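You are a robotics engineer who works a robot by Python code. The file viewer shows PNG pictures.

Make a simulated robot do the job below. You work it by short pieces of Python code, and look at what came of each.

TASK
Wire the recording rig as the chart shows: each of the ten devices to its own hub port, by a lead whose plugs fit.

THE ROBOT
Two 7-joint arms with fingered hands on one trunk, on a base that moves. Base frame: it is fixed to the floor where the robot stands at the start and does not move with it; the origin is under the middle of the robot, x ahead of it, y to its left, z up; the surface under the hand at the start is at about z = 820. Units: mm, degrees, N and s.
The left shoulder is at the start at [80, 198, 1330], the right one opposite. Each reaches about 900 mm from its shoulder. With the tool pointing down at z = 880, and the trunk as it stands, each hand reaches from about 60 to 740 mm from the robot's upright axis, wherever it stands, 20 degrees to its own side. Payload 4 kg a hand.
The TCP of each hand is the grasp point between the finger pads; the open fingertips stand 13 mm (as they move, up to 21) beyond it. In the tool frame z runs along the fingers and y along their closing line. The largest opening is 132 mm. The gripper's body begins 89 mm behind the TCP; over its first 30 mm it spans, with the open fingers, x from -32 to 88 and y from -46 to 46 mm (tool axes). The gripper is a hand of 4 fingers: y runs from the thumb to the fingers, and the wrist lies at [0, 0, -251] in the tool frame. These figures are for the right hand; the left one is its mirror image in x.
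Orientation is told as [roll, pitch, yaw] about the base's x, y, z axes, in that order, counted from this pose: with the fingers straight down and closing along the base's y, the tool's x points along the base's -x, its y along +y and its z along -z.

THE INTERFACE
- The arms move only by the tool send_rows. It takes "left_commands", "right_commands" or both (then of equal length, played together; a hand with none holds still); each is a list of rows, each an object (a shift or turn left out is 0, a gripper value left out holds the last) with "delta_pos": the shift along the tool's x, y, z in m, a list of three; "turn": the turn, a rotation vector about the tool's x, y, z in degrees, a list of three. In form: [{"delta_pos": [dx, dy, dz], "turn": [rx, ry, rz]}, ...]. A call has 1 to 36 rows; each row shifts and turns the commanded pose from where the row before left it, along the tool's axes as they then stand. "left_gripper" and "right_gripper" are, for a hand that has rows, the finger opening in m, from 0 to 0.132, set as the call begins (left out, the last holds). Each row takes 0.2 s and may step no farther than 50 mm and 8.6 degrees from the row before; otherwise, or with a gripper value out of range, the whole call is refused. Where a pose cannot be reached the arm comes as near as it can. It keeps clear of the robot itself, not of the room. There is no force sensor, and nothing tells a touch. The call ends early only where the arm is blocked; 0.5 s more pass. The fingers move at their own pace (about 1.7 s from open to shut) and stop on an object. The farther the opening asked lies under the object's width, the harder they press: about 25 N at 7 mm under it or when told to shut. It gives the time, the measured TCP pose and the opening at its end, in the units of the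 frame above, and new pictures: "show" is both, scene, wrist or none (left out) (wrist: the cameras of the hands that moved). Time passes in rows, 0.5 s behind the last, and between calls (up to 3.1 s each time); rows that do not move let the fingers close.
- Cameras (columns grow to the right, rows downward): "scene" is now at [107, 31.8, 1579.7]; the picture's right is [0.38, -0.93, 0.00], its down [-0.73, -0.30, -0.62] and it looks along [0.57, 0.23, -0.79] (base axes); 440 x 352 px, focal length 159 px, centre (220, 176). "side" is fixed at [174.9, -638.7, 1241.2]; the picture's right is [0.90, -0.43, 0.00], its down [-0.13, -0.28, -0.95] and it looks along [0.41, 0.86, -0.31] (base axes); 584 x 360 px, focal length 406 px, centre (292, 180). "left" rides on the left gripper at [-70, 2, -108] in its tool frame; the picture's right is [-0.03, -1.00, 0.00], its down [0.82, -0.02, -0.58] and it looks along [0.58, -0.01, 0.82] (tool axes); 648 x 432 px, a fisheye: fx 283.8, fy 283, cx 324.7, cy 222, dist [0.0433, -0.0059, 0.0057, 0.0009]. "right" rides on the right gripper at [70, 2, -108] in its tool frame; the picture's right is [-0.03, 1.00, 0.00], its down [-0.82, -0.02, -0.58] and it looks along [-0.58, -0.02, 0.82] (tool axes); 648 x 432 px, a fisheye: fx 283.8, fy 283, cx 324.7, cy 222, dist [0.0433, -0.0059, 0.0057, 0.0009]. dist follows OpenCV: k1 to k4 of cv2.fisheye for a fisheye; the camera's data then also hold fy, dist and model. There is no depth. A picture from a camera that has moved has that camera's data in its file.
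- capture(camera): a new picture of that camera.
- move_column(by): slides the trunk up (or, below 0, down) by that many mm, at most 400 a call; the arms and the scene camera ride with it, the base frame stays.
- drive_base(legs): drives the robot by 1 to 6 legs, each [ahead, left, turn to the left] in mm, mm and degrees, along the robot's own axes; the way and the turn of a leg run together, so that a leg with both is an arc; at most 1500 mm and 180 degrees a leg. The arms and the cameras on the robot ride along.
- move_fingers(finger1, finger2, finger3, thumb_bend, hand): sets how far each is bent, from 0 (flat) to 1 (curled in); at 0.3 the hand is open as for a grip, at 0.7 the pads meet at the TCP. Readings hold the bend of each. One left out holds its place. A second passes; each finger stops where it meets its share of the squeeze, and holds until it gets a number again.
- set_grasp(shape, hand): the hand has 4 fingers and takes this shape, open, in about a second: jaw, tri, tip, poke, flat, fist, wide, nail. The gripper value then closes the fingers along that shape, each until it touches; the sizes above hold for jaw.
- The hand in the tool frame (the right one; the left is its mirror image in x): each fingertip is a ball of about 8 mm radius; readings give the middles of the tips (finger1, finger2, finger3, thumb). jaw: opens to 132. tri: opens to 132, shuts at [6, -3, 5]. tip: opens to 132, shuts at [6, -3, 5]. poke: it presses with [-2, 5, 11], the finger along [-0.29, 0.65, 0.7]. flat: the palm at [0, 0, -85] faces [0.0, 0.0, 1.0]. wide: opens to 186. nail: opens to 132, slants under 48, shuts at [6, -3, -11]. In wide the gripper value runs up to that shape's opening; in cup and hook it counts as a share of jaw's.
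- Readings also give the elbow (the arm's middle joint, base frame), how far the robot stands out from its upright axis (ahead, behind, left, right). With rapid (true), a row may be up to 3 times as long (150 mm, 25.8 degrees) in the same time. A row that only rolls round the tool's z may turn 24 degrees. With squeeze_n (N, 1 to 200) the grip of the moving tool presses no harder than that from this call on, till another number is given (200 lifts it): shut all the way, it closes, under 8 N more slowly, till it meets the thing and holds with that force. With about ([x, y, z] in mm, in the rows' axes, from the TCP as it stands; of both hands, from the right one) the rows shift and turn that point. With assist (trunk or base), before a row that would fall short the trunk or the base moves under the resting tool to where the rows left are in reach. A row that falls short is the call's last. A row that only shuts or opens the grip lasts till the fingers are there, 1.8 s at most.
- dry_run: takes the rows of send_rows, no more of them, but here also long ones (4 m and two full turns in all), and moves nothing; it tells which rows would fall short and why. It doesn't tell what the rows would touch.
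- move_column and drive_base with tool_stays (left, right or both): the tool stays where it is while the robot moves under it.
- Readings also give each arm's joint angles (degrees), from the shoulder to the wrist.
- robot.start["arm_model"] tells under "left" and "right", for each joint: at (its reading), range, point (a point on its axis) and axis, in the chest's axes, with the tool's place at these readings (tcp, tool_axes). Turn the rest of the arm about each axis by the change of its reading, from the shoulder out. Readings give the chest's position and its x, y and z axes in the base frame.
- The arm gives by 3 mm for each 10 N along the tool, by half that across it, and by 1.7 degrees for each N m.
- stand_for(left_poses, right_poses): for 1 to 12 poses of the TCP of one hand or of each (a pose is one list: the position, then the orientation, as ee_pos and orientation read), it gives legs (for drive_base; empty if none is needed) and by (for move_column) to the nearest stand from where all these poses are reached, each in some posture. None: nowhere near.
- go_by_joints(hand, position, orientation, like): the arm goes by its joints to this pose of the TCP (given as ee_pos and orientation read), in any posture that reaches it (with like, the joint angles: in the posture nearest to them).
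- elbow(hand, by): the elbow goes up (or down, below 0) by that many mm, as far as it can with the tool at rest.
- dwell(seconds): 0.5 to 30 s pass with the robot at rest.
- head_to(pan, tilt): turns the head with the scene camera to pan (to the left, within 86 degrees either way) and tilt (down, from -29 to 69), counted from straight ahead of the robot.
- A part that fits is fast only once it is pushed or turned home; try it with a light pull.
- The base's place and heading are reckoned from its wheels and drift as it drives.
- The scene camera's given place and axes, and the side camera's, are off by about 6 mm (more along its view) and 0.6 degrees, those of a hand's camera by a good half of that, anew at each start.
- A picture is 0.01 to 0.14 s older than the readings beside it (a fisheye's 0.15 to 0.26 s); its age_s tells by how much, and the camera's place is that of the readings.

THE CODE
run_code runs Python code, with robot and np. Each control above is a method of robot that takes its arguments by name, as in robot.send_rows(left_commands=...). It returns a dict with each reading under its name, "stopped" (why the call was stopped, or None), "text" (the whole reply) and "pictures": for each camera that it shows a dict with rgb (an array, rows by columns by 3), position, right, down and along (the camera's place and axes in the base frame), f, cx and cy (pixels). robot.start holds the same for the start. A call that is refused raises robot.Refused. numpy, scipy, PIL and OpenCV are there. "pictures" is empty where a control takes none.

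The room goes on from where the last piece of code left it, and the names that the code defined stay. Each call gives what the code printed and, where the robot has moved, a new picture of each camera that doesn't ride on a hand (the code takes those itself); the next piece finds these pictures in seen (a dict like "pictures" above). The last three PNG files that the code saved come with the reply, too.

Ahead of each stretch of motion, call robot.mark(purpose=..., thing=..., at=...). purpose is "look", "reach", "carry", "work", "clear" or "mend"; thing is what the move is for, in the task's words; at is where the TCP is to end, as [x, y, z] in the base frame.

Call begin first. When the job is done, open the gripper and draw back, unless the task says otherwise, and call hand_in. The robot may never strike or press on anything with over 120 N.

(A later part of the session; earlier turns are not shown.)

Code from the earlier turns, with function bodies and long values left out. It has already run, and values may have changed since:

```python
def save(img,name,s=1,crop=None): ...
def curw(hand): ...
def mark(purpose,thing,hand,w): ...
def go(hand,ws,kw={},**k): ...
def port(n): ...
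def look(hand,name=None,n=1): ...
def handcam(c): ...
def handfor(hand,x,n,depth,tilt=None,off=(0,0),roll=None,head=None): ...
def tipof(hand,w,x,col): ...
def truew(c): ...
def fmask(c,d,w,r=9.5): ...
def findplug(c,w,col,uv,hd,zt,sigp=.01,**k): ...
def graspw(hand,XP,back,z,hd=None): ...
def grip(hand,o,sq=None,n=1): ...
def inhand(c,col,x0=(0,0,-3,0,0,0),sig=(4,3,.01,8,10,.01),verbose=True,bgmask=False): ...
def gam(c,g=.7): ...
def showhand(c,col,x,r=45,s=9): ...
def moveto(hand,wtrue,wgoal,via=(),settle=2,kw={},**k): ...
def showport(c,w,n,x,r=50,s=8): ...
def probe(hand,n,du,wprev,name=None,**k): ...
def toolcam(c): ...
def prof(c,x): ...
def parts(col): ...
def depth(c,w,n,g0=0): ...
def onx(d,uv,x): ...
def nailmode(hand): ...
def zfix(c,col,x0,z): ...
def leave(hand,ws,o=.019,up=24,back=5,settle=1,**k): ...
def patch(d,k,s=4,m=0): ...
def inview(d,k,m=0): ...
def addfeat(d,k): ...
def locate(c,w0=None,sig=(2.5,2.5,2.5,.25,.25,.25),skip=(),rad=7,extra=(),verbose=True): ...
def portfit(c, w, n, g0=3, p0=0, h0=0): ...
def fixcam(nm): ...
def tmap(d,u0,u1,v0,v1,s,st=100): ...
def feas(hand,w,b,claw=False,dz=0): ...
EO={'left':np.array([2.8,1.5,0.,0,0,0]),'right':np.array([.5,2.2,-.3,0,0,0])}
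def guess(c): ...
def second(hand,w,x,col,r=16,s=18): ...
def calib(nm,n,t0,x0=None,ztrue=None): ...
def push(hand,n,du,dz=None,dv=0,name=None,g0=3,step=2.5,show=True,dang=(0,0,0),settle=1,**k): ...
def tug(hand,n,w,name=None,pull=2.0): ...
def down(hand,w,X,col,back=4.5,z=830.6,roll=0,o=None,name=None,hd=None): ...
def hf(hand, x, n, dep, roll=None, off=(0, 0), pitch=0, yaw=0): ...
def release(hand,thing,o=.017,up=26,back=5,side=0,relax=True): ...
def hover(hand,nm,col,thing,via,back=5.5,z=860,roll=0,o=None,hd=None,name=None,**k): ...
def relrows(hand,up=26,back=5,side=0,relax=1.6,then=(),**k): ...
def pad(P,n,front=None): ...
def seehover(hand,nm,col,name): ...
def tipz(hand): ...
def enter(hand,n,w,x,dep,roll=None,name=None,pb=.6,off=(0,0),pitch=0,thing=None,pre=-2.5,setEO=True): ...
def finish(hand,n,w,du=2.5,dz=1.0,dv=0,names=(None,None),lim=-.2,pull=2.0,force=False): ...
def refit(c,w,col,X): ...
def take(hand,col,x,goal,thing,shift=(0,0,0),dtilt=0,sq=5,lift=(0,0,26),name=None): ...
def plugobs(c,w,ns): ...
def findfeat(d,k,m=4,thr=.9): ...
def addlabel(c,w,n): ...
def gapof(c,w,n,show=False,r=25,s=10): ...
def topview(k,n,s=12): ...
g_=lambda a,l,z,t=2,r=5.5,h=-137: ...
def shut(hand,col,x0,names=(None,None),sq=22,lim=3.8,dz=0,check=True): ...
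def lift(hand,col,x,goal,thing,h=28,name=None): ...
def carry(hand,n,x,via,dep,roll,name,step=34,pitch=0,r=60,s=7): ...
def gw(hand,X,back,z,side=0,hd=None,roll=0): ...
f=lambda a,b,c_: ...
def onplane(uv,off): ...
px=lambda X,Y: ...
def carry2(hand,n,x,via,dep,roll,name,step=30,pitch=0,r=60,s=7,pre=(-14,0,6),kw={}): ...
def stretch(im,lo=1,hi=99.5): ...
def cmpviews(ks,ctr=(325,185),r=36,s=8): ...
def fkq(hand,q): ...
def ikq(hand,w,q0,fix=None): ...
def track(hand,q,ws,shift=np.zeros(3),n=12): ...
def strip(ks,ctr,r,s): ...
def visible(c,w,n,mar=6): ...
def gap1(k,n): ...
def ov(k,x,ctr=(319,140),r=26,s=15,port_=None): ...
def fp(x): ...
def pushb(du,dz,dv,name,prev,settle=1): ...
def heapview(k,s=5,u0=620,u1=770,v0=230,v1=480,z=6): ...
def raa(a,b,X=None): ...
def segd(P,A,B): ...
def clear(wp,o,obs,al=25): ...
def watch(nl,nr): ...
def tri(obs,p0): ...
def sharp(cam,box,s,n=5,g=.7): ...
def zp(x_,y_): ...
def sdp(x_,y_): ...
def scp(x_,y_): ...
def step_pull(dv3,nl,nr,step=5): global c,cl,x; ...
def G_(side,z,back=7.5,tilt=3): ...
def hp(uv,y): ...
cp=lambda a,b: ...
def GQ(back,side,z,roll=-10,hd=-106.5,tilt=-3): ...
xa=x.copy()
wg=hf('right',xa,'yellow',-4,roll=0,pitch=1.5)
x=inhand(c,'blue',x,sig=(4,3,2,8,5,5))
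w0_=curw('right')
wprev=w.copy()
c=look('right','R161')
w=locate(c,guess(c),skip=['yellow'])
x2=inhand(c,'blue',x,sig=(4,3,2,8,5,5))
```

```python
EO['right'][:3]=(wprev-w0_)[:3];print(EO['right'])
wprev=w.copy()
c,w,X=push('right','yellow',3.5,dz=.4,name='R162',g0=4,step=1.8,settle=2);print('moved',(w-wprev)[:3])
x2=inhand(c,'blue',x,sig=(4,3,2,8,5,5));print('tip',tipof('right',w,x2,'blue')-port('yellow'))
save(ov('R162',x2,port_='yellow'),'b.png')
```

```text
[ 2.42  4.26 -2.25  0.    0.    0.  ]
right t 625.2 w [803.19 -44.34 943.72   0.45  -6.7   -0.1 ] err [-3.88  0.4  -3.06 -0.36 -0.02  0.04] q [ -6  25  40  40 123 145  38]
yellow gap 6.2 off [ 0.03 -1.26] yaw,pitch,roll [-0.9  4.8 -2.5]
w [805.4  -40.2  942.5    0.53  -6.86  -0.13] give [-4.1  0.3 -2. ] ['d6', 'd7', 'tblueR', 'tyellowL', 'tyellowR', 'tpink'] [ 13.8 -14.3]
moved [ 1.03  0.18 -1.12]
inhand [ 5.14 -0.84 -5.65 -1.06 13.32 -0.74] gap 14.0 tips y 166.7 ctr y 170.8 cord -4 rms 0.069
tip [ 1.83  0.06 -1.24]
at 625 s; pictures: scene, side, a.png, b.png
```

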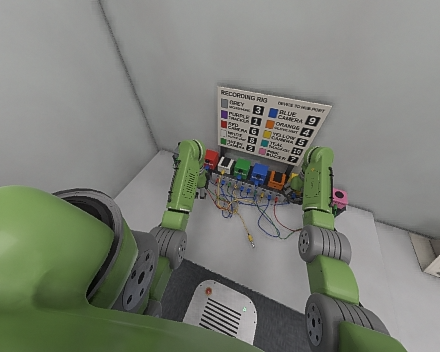

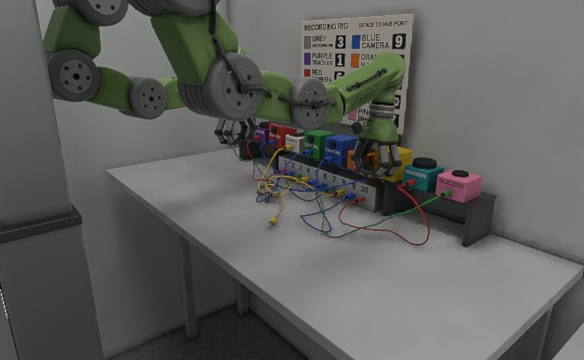

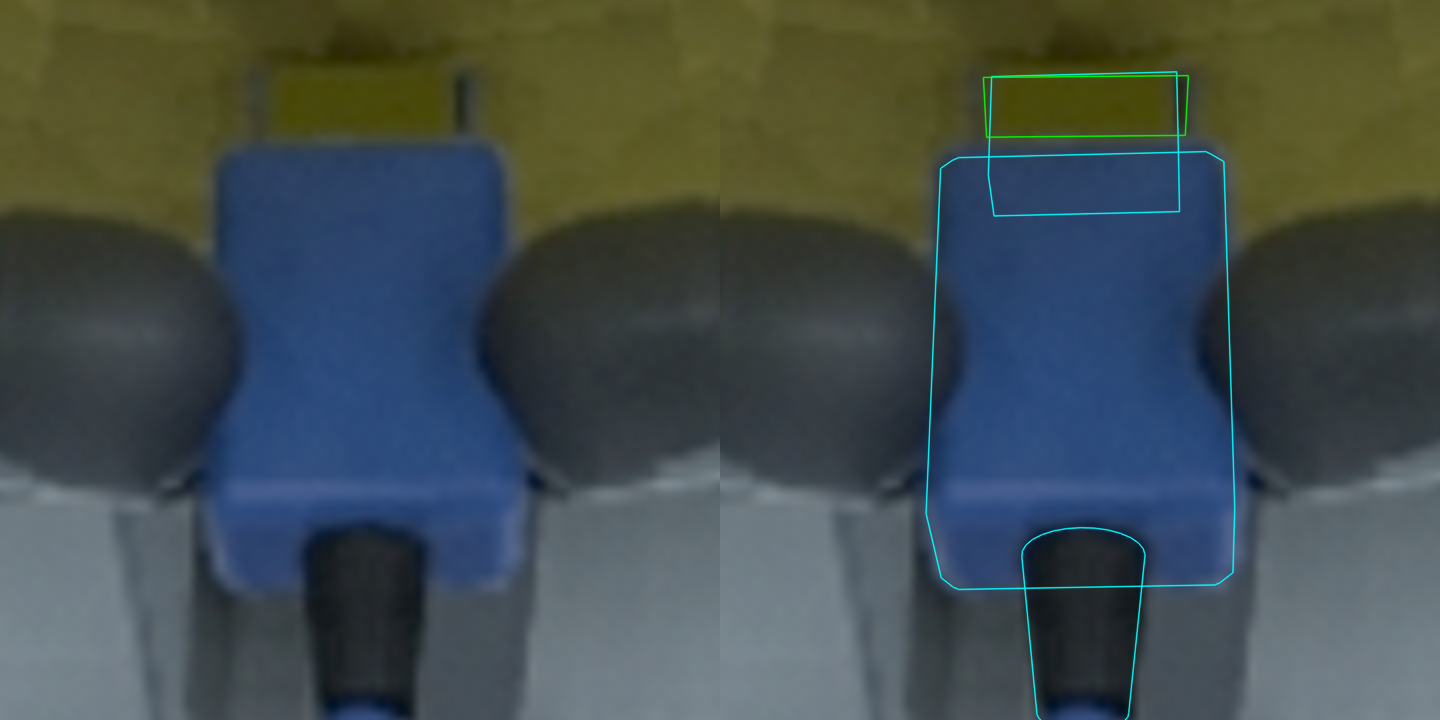

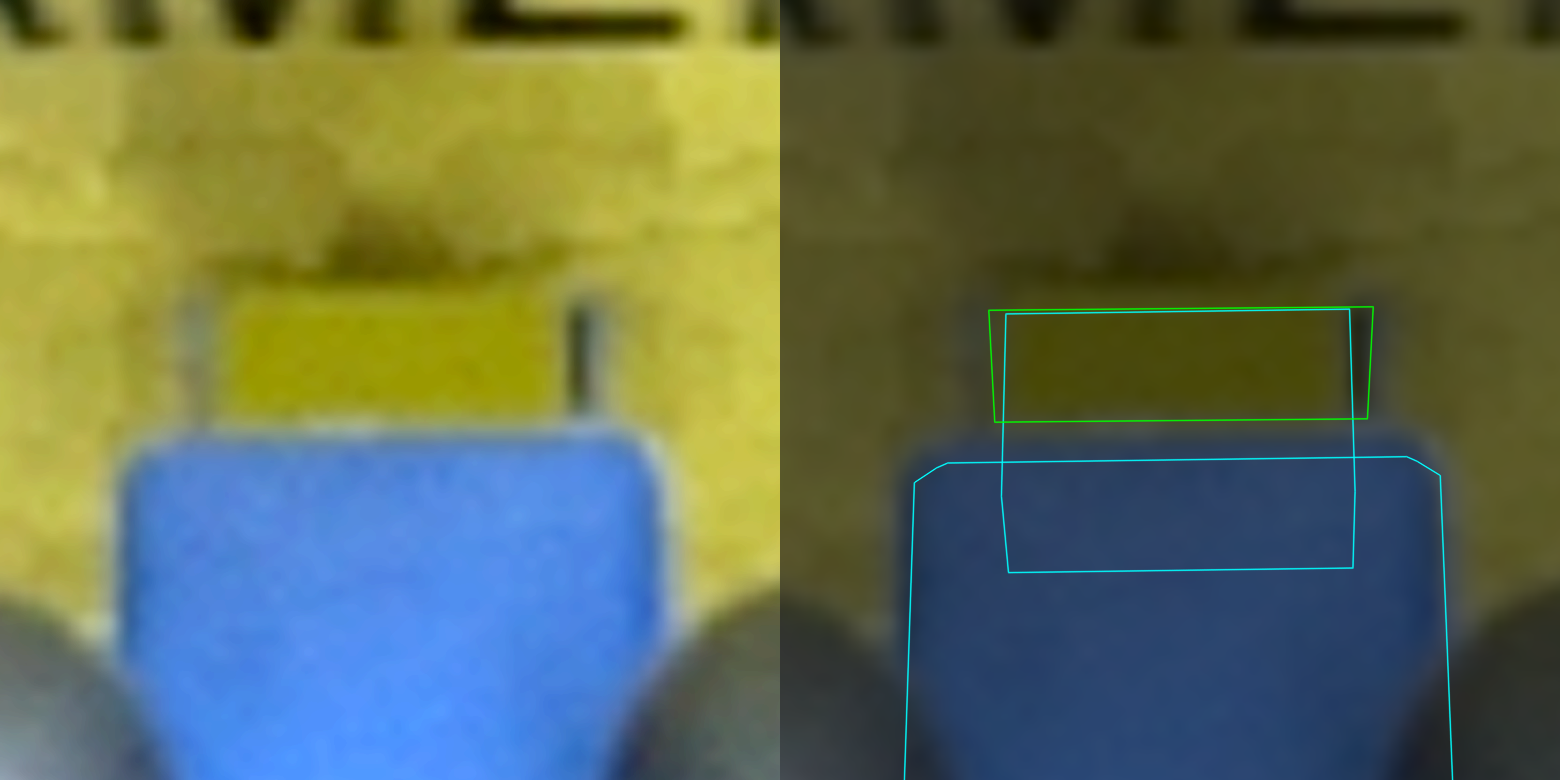

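```python
mark('mend','blue lead into the yellow camera','right',curw('right')+[-6,0,-1.3,0,-2,0])
w0_=curw('right')
go('right',[w0_+[-4.5,0,-.8,0,-.6,0],w0_+[-6.3,0,-1.4,0,-2,0]],step=3,kw=dict(settle=2))
c=look('right','R163');w=locate(c,guess(c),skip=['yellow'])
x2=inhand(c,'blue',x,sig=(4,3,2,8,5,5));print('tip',tipof('right',w,x2,'blue')-port('yellow'))
save(ov('R163',x2,port_='yellow'),'b.png')
```

```text
right t 626.5 w [801.1  -43.19 944.12   0.64  -8.8    0.  ] err [ 0.32  1.55 -1.27 -0.17 -0.12  0.14] q [ -6  26  40  37 121 147  36]
loc [804.17 -38.7  943.37   0.71  -8.92  -0.1 ] +- [0.13 0.11 0.14] vs read [0.41 0.8  1.03] d6:0.1 d7:0.2 tpink:0.2 tblueR:0.0 tyellowL:0.2 tyellowR:0.2
inhand [ 5.03 -0.64 -5.54 -0.55  7.68 -1.05] gap 14.0 tips y 166.8 ctr y 170.8 cord -7 rms 0.067
tip [ 0.32  2.01 -3.21]
at 627 s; pictures: scene, side, b.png
```

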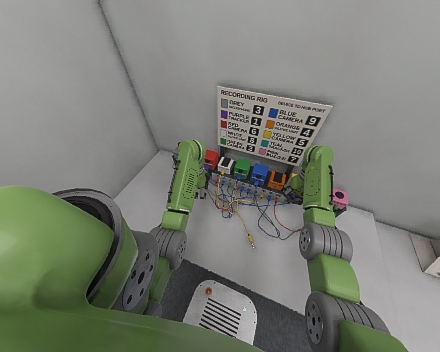

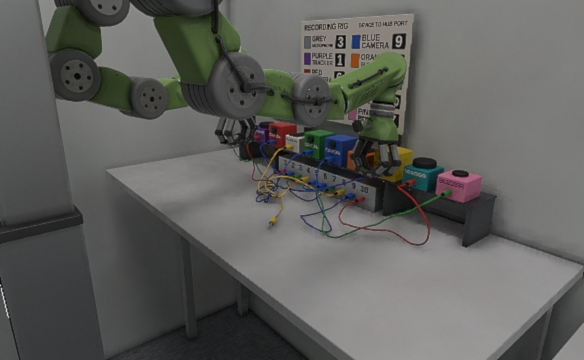

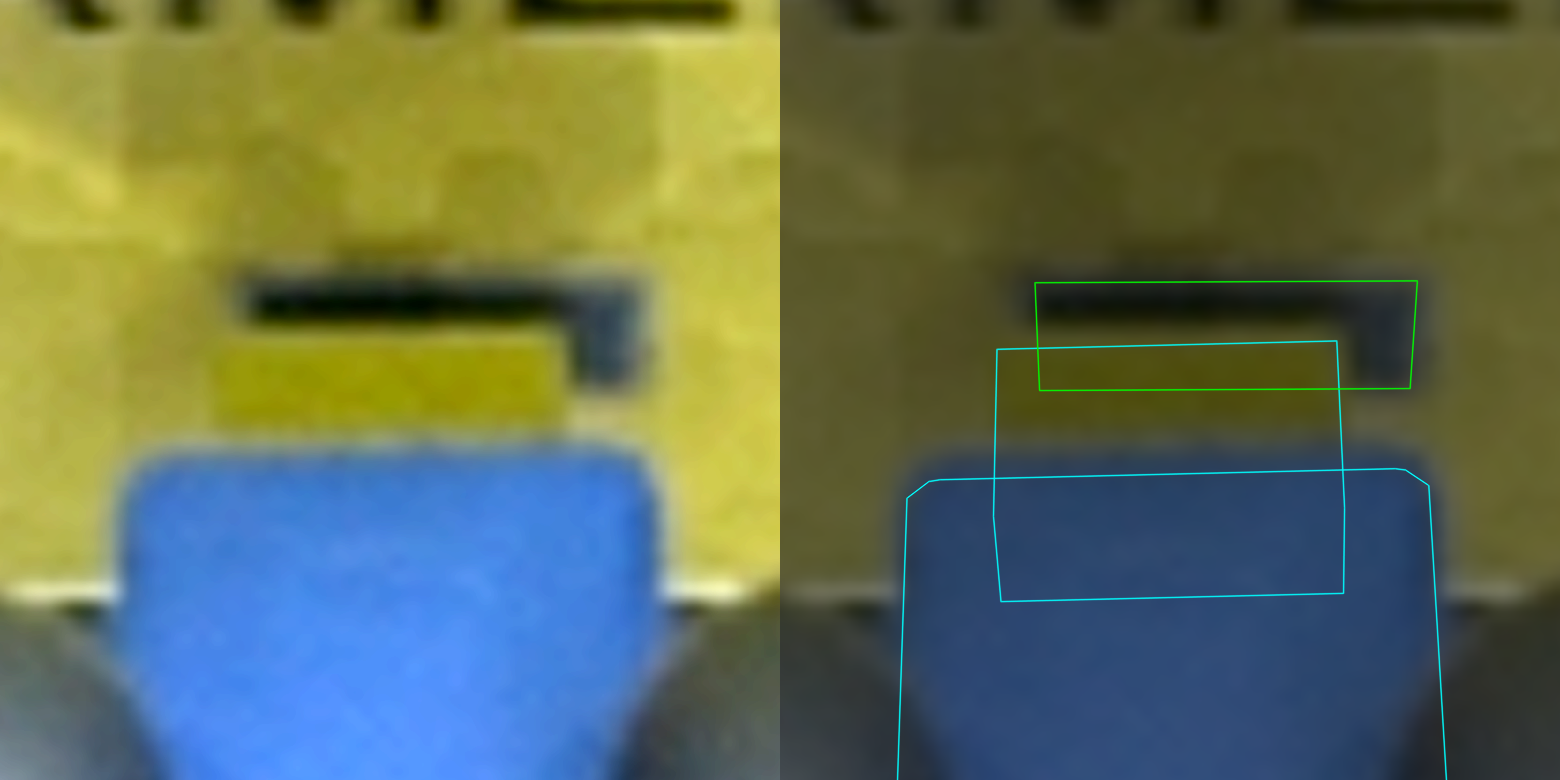

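```python
mark('work','blue lead into the yellow camera','right',curw('right')+[10,-1.5,1,0,0,0])
wprev=w.copy()
go('right',[curw('right')+[.6,-1.5,.9,0,0,0]],step=3,kw=dict(settle=2))
c=look('right','R164');w=locate(c,guess(c),skip=['yellow']);print('moved',(w-wprev)[:3])
x2=inhand(c,'blue',x2,sig=(4,3,2,8,5,5));print('tip',tipof('right',w,x2,'blue')-port('yellow'))
save(ov('R164',x2,port_='yellow'),'b.png')
```

```text
right t 627.3 w [801.82 -45.73 944.72   0.64  -8.8    0.  ] err [ 0.44  0.51 -1.57 -0.17 -0.12  0.14] q [ -5  26  41  37 121 147  36]
loc [804.23 -41.59 943.12   0.71  -8.92  -0.12] +- [0.13 0.11 0.14] vs read [-0.11 -0.03  0.55] d6:0.2 d7:0.1 tpink:0.2 tblueR:0.0 tyellowL:0.2 tyellowR:0.1
moved [ 0.05 -2.89 -0.25]
inhand [ 4.94 -0.63 -5.44 -0.66  7.49 -0.96] gap 14.1 tips y 166.7 ctr y 170.8 cord -3 rms 0.065
tip [ 0.3  -0.91 -3.42]
at 627 s; pictures: scene, side, b.png
```

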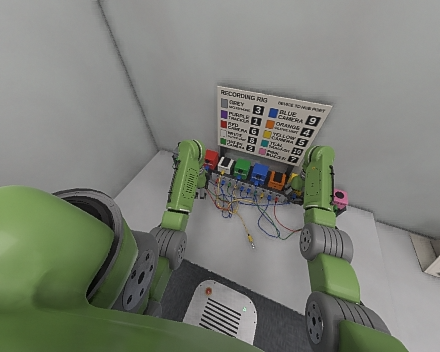

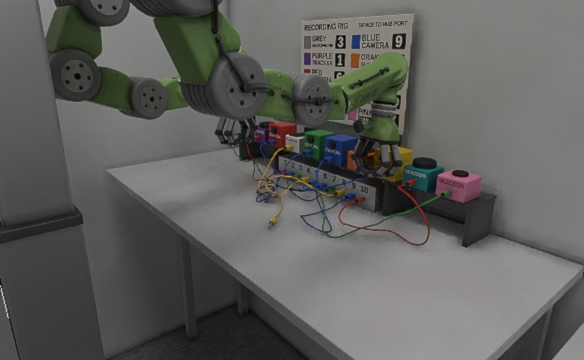

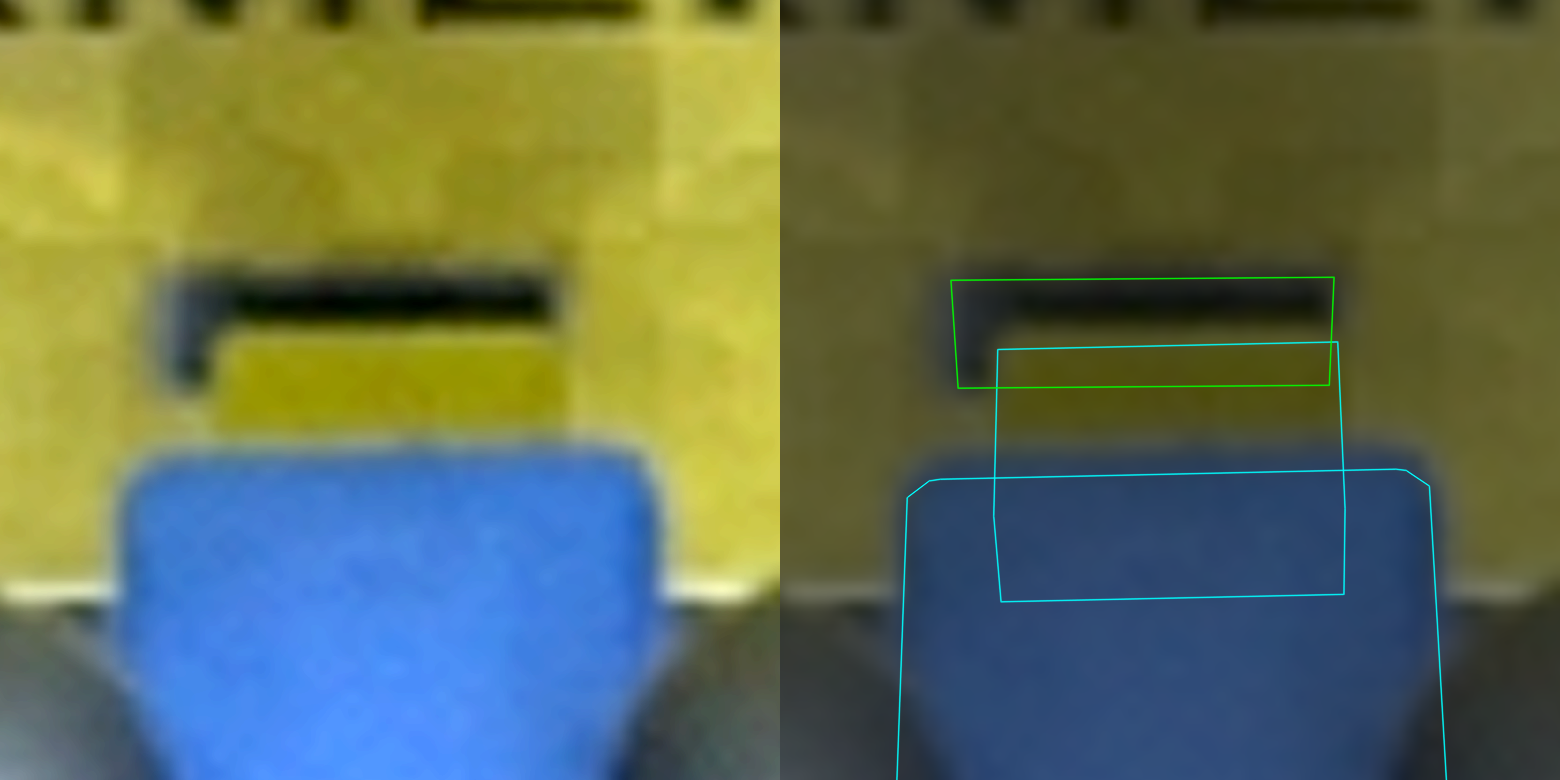

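```python
wprev=w.copy()
go('right',[curw('right')+[1.0,.8,1.0,0,0,0]],step=3,kw=dict(settle=2))
c=look('right','R165');w=locate(c,guess(c),skip=['yellow']);print('moved',(w-wprev)[:3],'e',(w-curw('right'))[:3])
x2=inhand(c,'blue',x2,sig=(4,3,2,8,5,5));print('tip',tipof('right',w,x2,'blue')-port('yellow'))
save(ov('R165',x2,port_='yellow'),'b.png')
```

```text
right t 628.0 w [801.69 -44.98 945.12   0.64  -8.8    0.  ] err [-0.68  0.46 -2.17 -0.17 -0.12  0.14] q [ -5  26  40  37 122 147  36]
loc [805.28 -41.21 943.73   0.68  -9.03  -0.15] +- [0.13 0.11 0.14] vs read [ 0.45 -0.2  -0.08] d6:0.1 d7:0.3 tpink:0.3 tblueR:0.0 tyellowL:0.2 tyellowR:0.2
moved [1.06 0.38 0.61] e [ 2.91  4.23 -3.56]
inhand [ 4.75 -0.64 -5.33 -0.62  6.61 -0.24] gap 14.1 tips y 166.7 ctr y 170.9 cord -1 rms 0.067
tip [ 1.15 -0.54 -3.04]
at 628 s; pictures: scene, side, b.png
```

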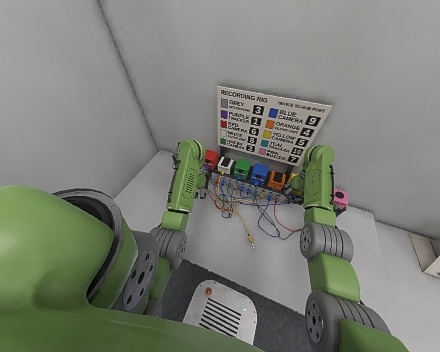

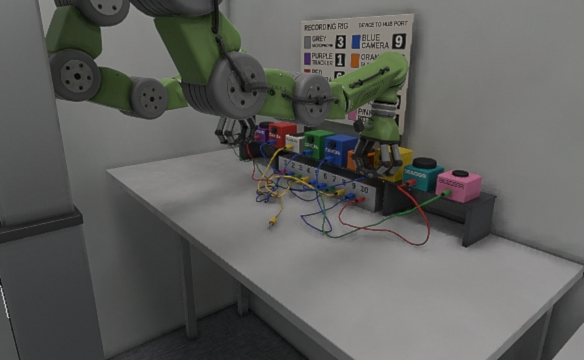

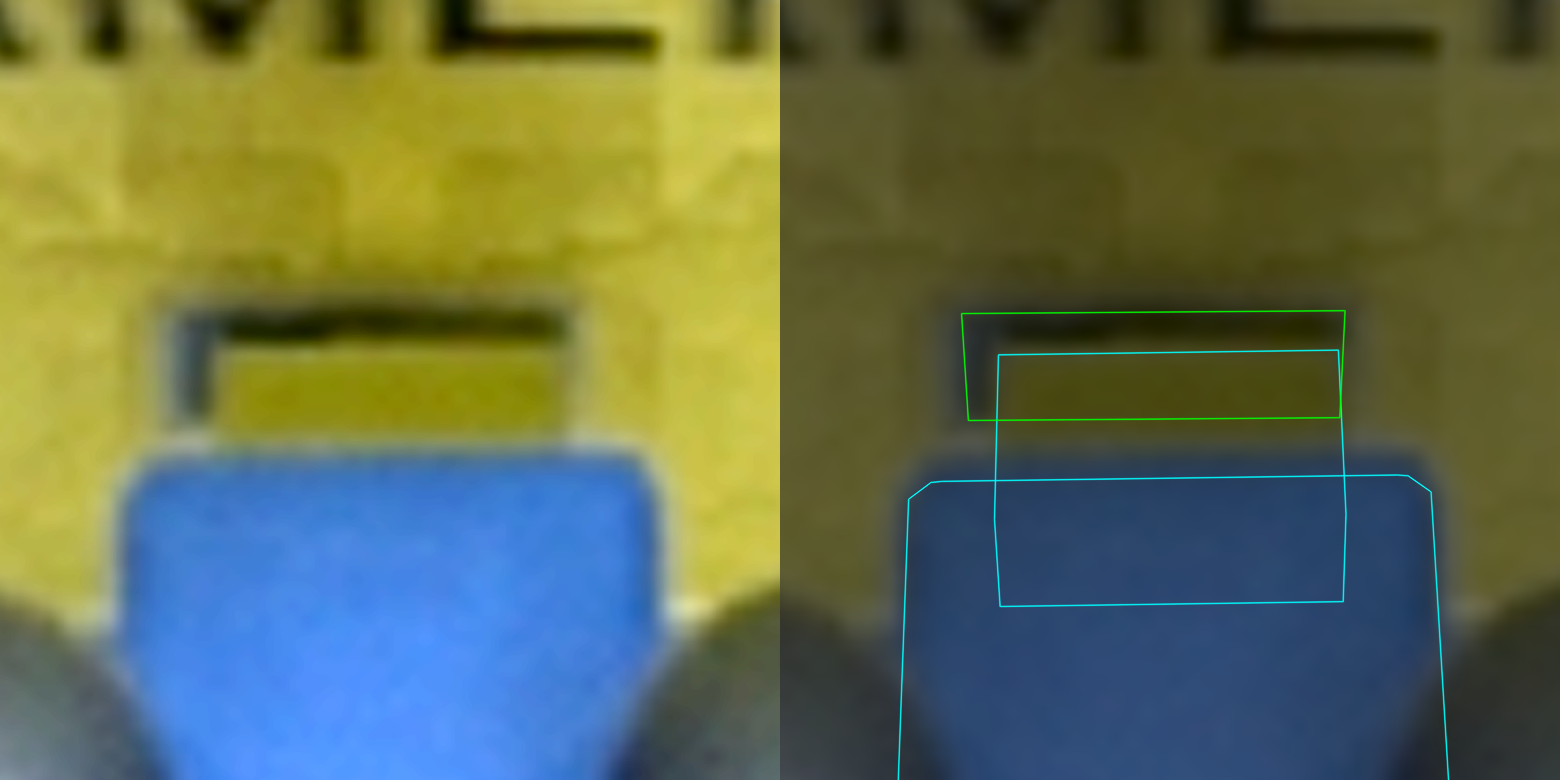

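```python
wprev=w.copy()
go('right',[curw('right')+[-.7,.4,1.0,0,0,0]],step=3,kw=dict(settle=2))
c=look('right','R166');w=locate(c,guess(c),skip=['yellow']);print('moved',(w-wprev)[:3],'e',(w-curw('right'))[:3])
x2=inhand(c,'blue',x2,sig=(4,3,2,8,5,5));print('tip',tipof('right',w,x2,'blue')-port('yellow'))
save(ov('R166',x2,port_='yellow'),'b.png')
```

```text
right t 628.7 w [802.53 -43.24 945.62   0.55  -8.8   -0.1 ] err [ 0.86  1.8  -2.67 -0.26 -0.12  0.04] q [ -6  26  40  37 121 147  36]
loc [805.28 -40.36 944.13   0.68  -8.97  -0.13] +- [0.13 0.11 0.14] vs read [ 0.73 -0.22 -0.26] d6:0.2 d7:0.0 tpink:0.2 tblueR:0.1 tyellowL:0.1 tyellowR:0.1
moved [-0.    0.85  0.4 ] e [ 3.61  4.68 -4.16]
inhand [ 4.65 -0.83 -5.29 -1.33  6.05 -1.06] gap 14.0 tips y 166.7 ctr y 171.0 cord -0 rms 0.071
tip [ 1.06 -0.15 -2.76]
at 629 s; pictures: scene, side, b.png
```

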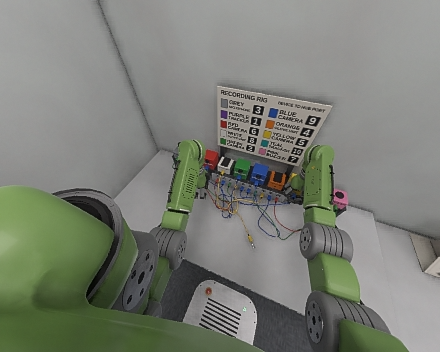

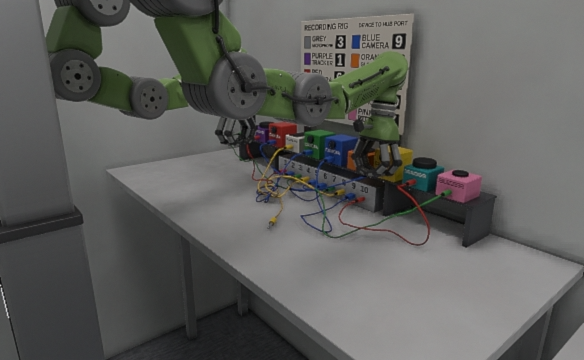

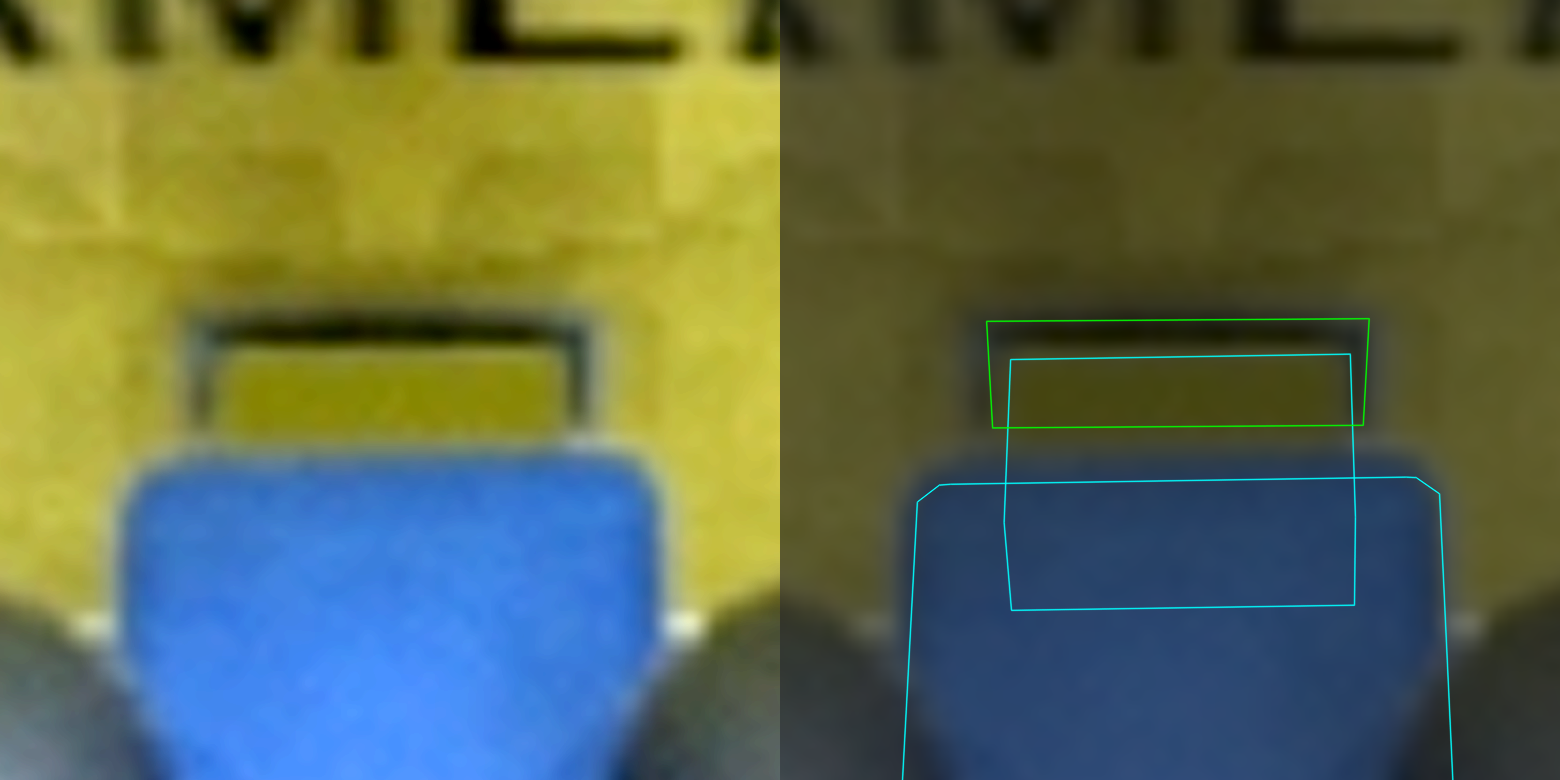

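```python
wprev=w.copy()
w0_=curw('right')
go('right',[w0_+[-.2,0,.6,0,0,0],w0_+[2.0,.1,.2,0,0,0]],step=1.5,kw=dict(settle=1))
c=look('right','R167');w=locate(c,guess(c),skip=['yellow']);print('moved',(w-wprev)[:3],'e',(w-curw('right'))[:3])
x2=inhand(c,'blue',x2,sig=(4,3,2,8,5,5));print('tip',tipof('right',w,x2,'blue')-port('yellow'))
save(ov('R167',x2,port_='yellow'),'b.png')
```

```text
right t 629.6 w [803.85 -44.66 946.55   0.65  -9.    -0.1 ] err [ 0.18  0.29 -1.94 -0.16 -0.32  0.04] q [ -6  27  40  37 121 147  36]
loc [806.36 -40.34 945.2    0.71  -9.11  -0.11] +- [0.13 0.11 0.14] vs read [-0.17  0.25  0.01] d6:0.2 d7:0.2 tpink:0.3 tblueR:0.0 tyellowL:0.2 tyellowR:0.2
moved [1.08 0.03 1.08] e [ 2.69  4.61 -3.28]
inhand [ 4.84 -0.84 -5.67 -1.52  4.65 -1.52] gap 13.9 tips y 166.6 ctr y 171.2 cord 0 rms 0.073
tip [ 2.17 -0.19 -2.67]
at 630 s; pictures: scene, side, b.png
```

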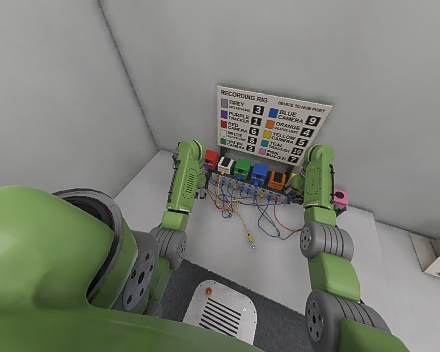

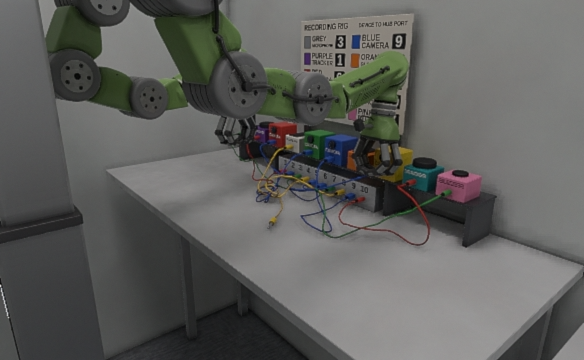

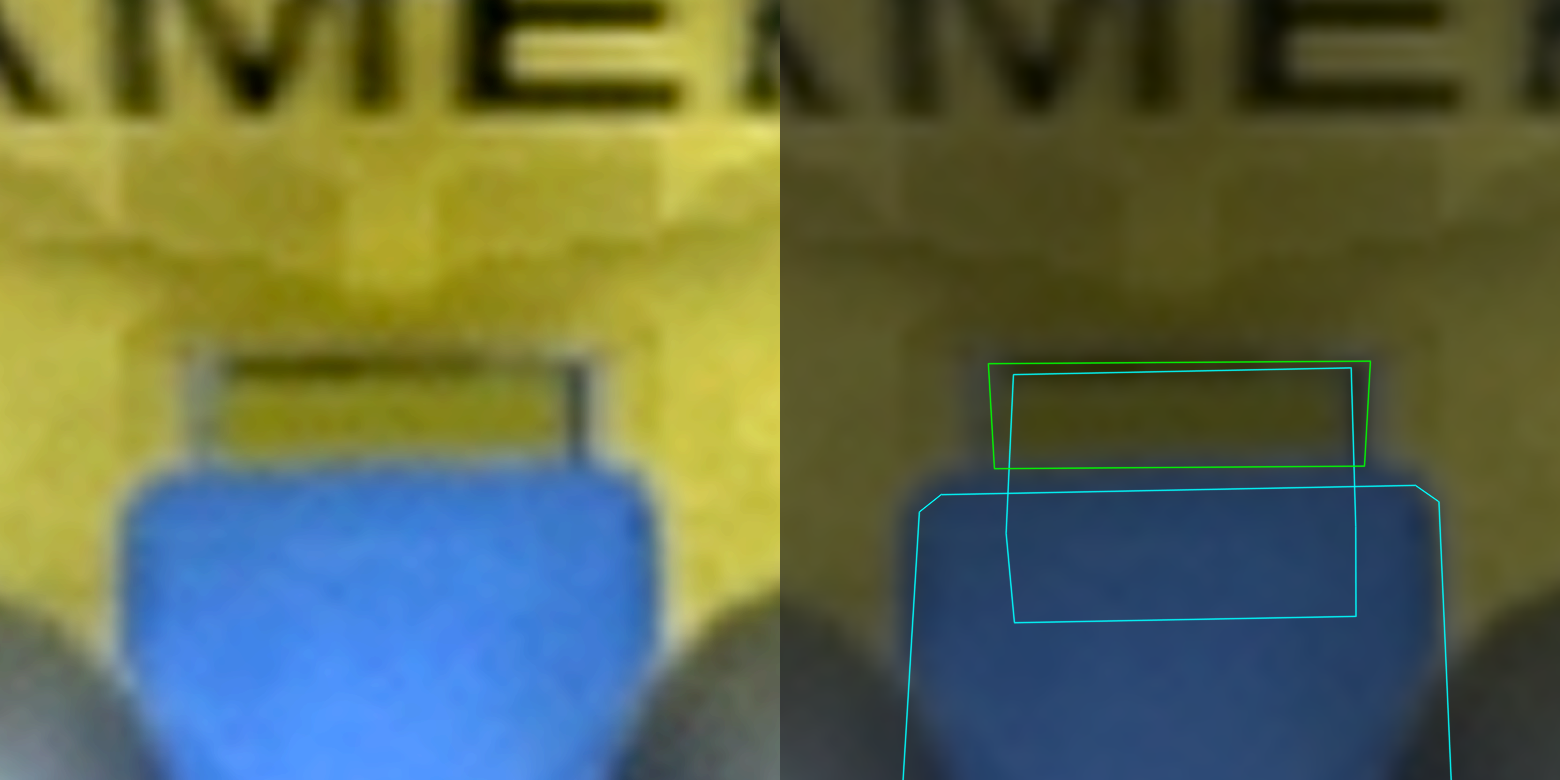

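```python
EO['right'][:3]=[2.8,4.6,-2.8]
wprev=w.copy()
c,w,X=push('right','yellow',3.3,dz=-.6,name='R168',g0=5,step=1.8,settle=1);print('moved',(w-wprev)[:3])
x2=inhand(c,'blue',x2,sig=(4,3,2,8,5,5));print('tip',tipof('right',w,x2,'blue')-port('yellow'))
save(ov('R168',x2,port_='yellow'),'b.png')
```

```text
right t 630.5 w [804.34 -44.3  946.28   0.55  -8.9   -0.1 ] err [-2.63  0.64 -1.6  -0.26 -0.22  0.04] q [ -6  28  39  36 122 146  36]
yellow gap 7.1 off [-0.4  -0.17] yaw,pitch,roll [-1.6 -9.1 -3.1]
w [807.82 -40.21 944.93   0.63  -9.11  -0.12] give [-2.   0.1 -0.2] ['d6', 'd7', 'tblueR', 'tyellowL', 'tyellowR', 'tpink'] [ 13.8 -14.3]
moved [ 1.45  0.12 -0.27]
inhand [ 4.6  -0.83 -5.59 -1.41  4.46 -0.49] gap 14.0 tips y 166.4 ctr y 171.5 cord -1 rms 0.072
tip [ 3.4  -0.06 -2.89]
at 631 s; pictures: scene, side, a.png, b.png
```

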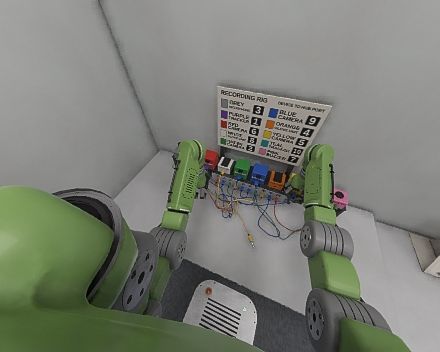

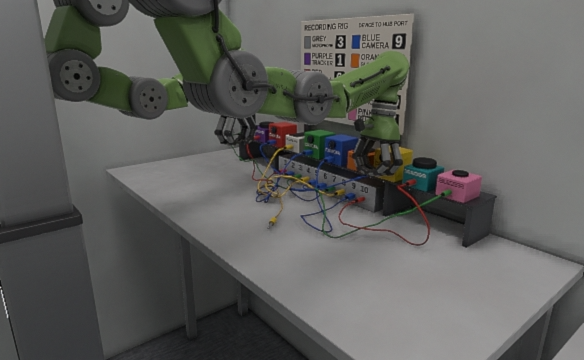

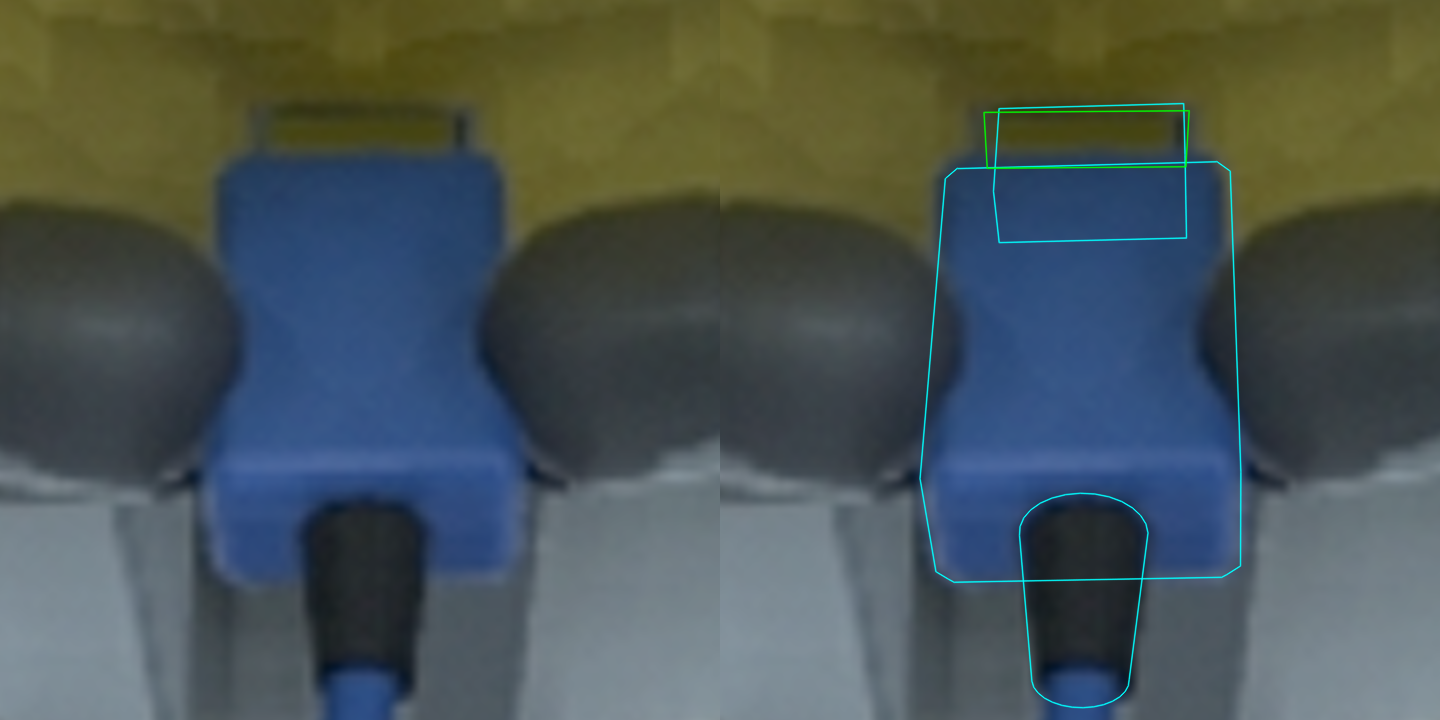

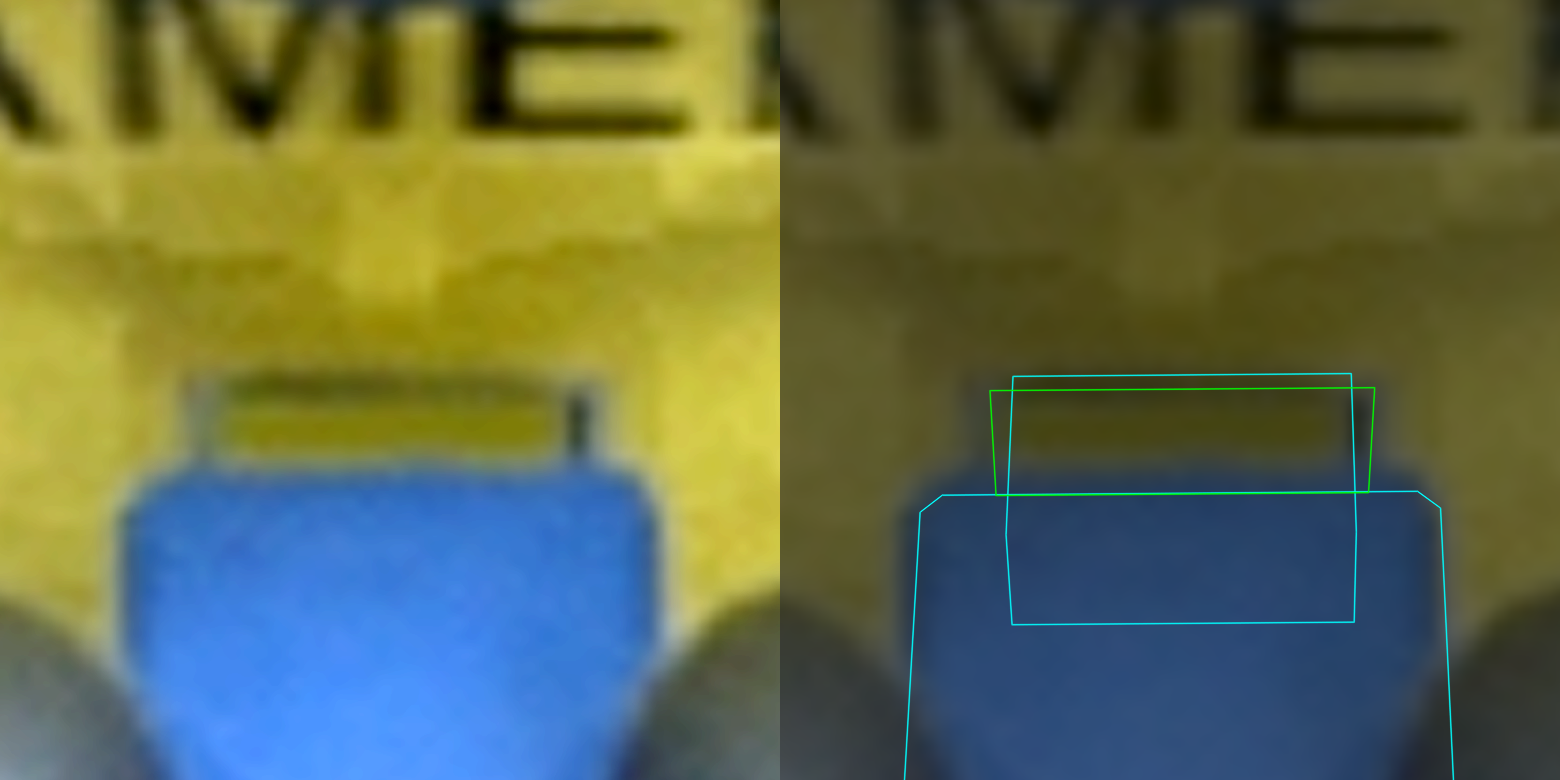

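```python
wprev=w.copy()
w0_=curw('right')
go('right',[w0_+[.6,0,-1.2,0,0,0]],step=3,kw=dict(settle=0))
c,w,X=push('right','yellow',3.6,dz=-.2,name='R169',g0=4,step=1.8,settle=1);print('moved',(w-wprev)[:3])
x2=inhand(c,'blue',x2,sig=(4,3,2,8,5,5));print('tip',tipof('right',w,x2,'blue')-port('yellow'))
save(ov('R169',x2,port_='yellow'),'b.png')
```

```text
right t 631.3 w [805.13 -44.39 945.22   0.55  -8.8   -0.1 ] err [-2.44  0.55 -1.47 -0.26 -0.12  0.04] q [ -6  28  38  37 122 146  37]
right t 632.4 w [807.09 -44.37 945.82   0.54  -8.8    0.  ] err [-4.08  0.57 -0.67 -0.27 -0.12  0.14] q [ -5  29  37  36 123 145  37]
yellow gap 4.9 off [-0.23 -0.12] yaw,pitch,roll [-1.5 -8.3 -1.9]
w [810.46 -40.16 944.49   0.65  -8.97  -0.05] give [-3.5  0.2  0.8] ['d6', 'd7', 'tblueR', 'tpink', 'tyellowL', 'tyellowR'] [ 13.8 -14.3]
moved [ 2.64  0.06 -0.43]
inhand [ 3.79 -0.94 -5.52 -2.11  4.85 -0.55] gap 14.0 tips y 166.4 ctr y 172.5 cord 1 rms 0.073
tip [ 5.29 -0.35 -2.9 ]
at 633 s; pictures: scene, side, a.png, b.png
```

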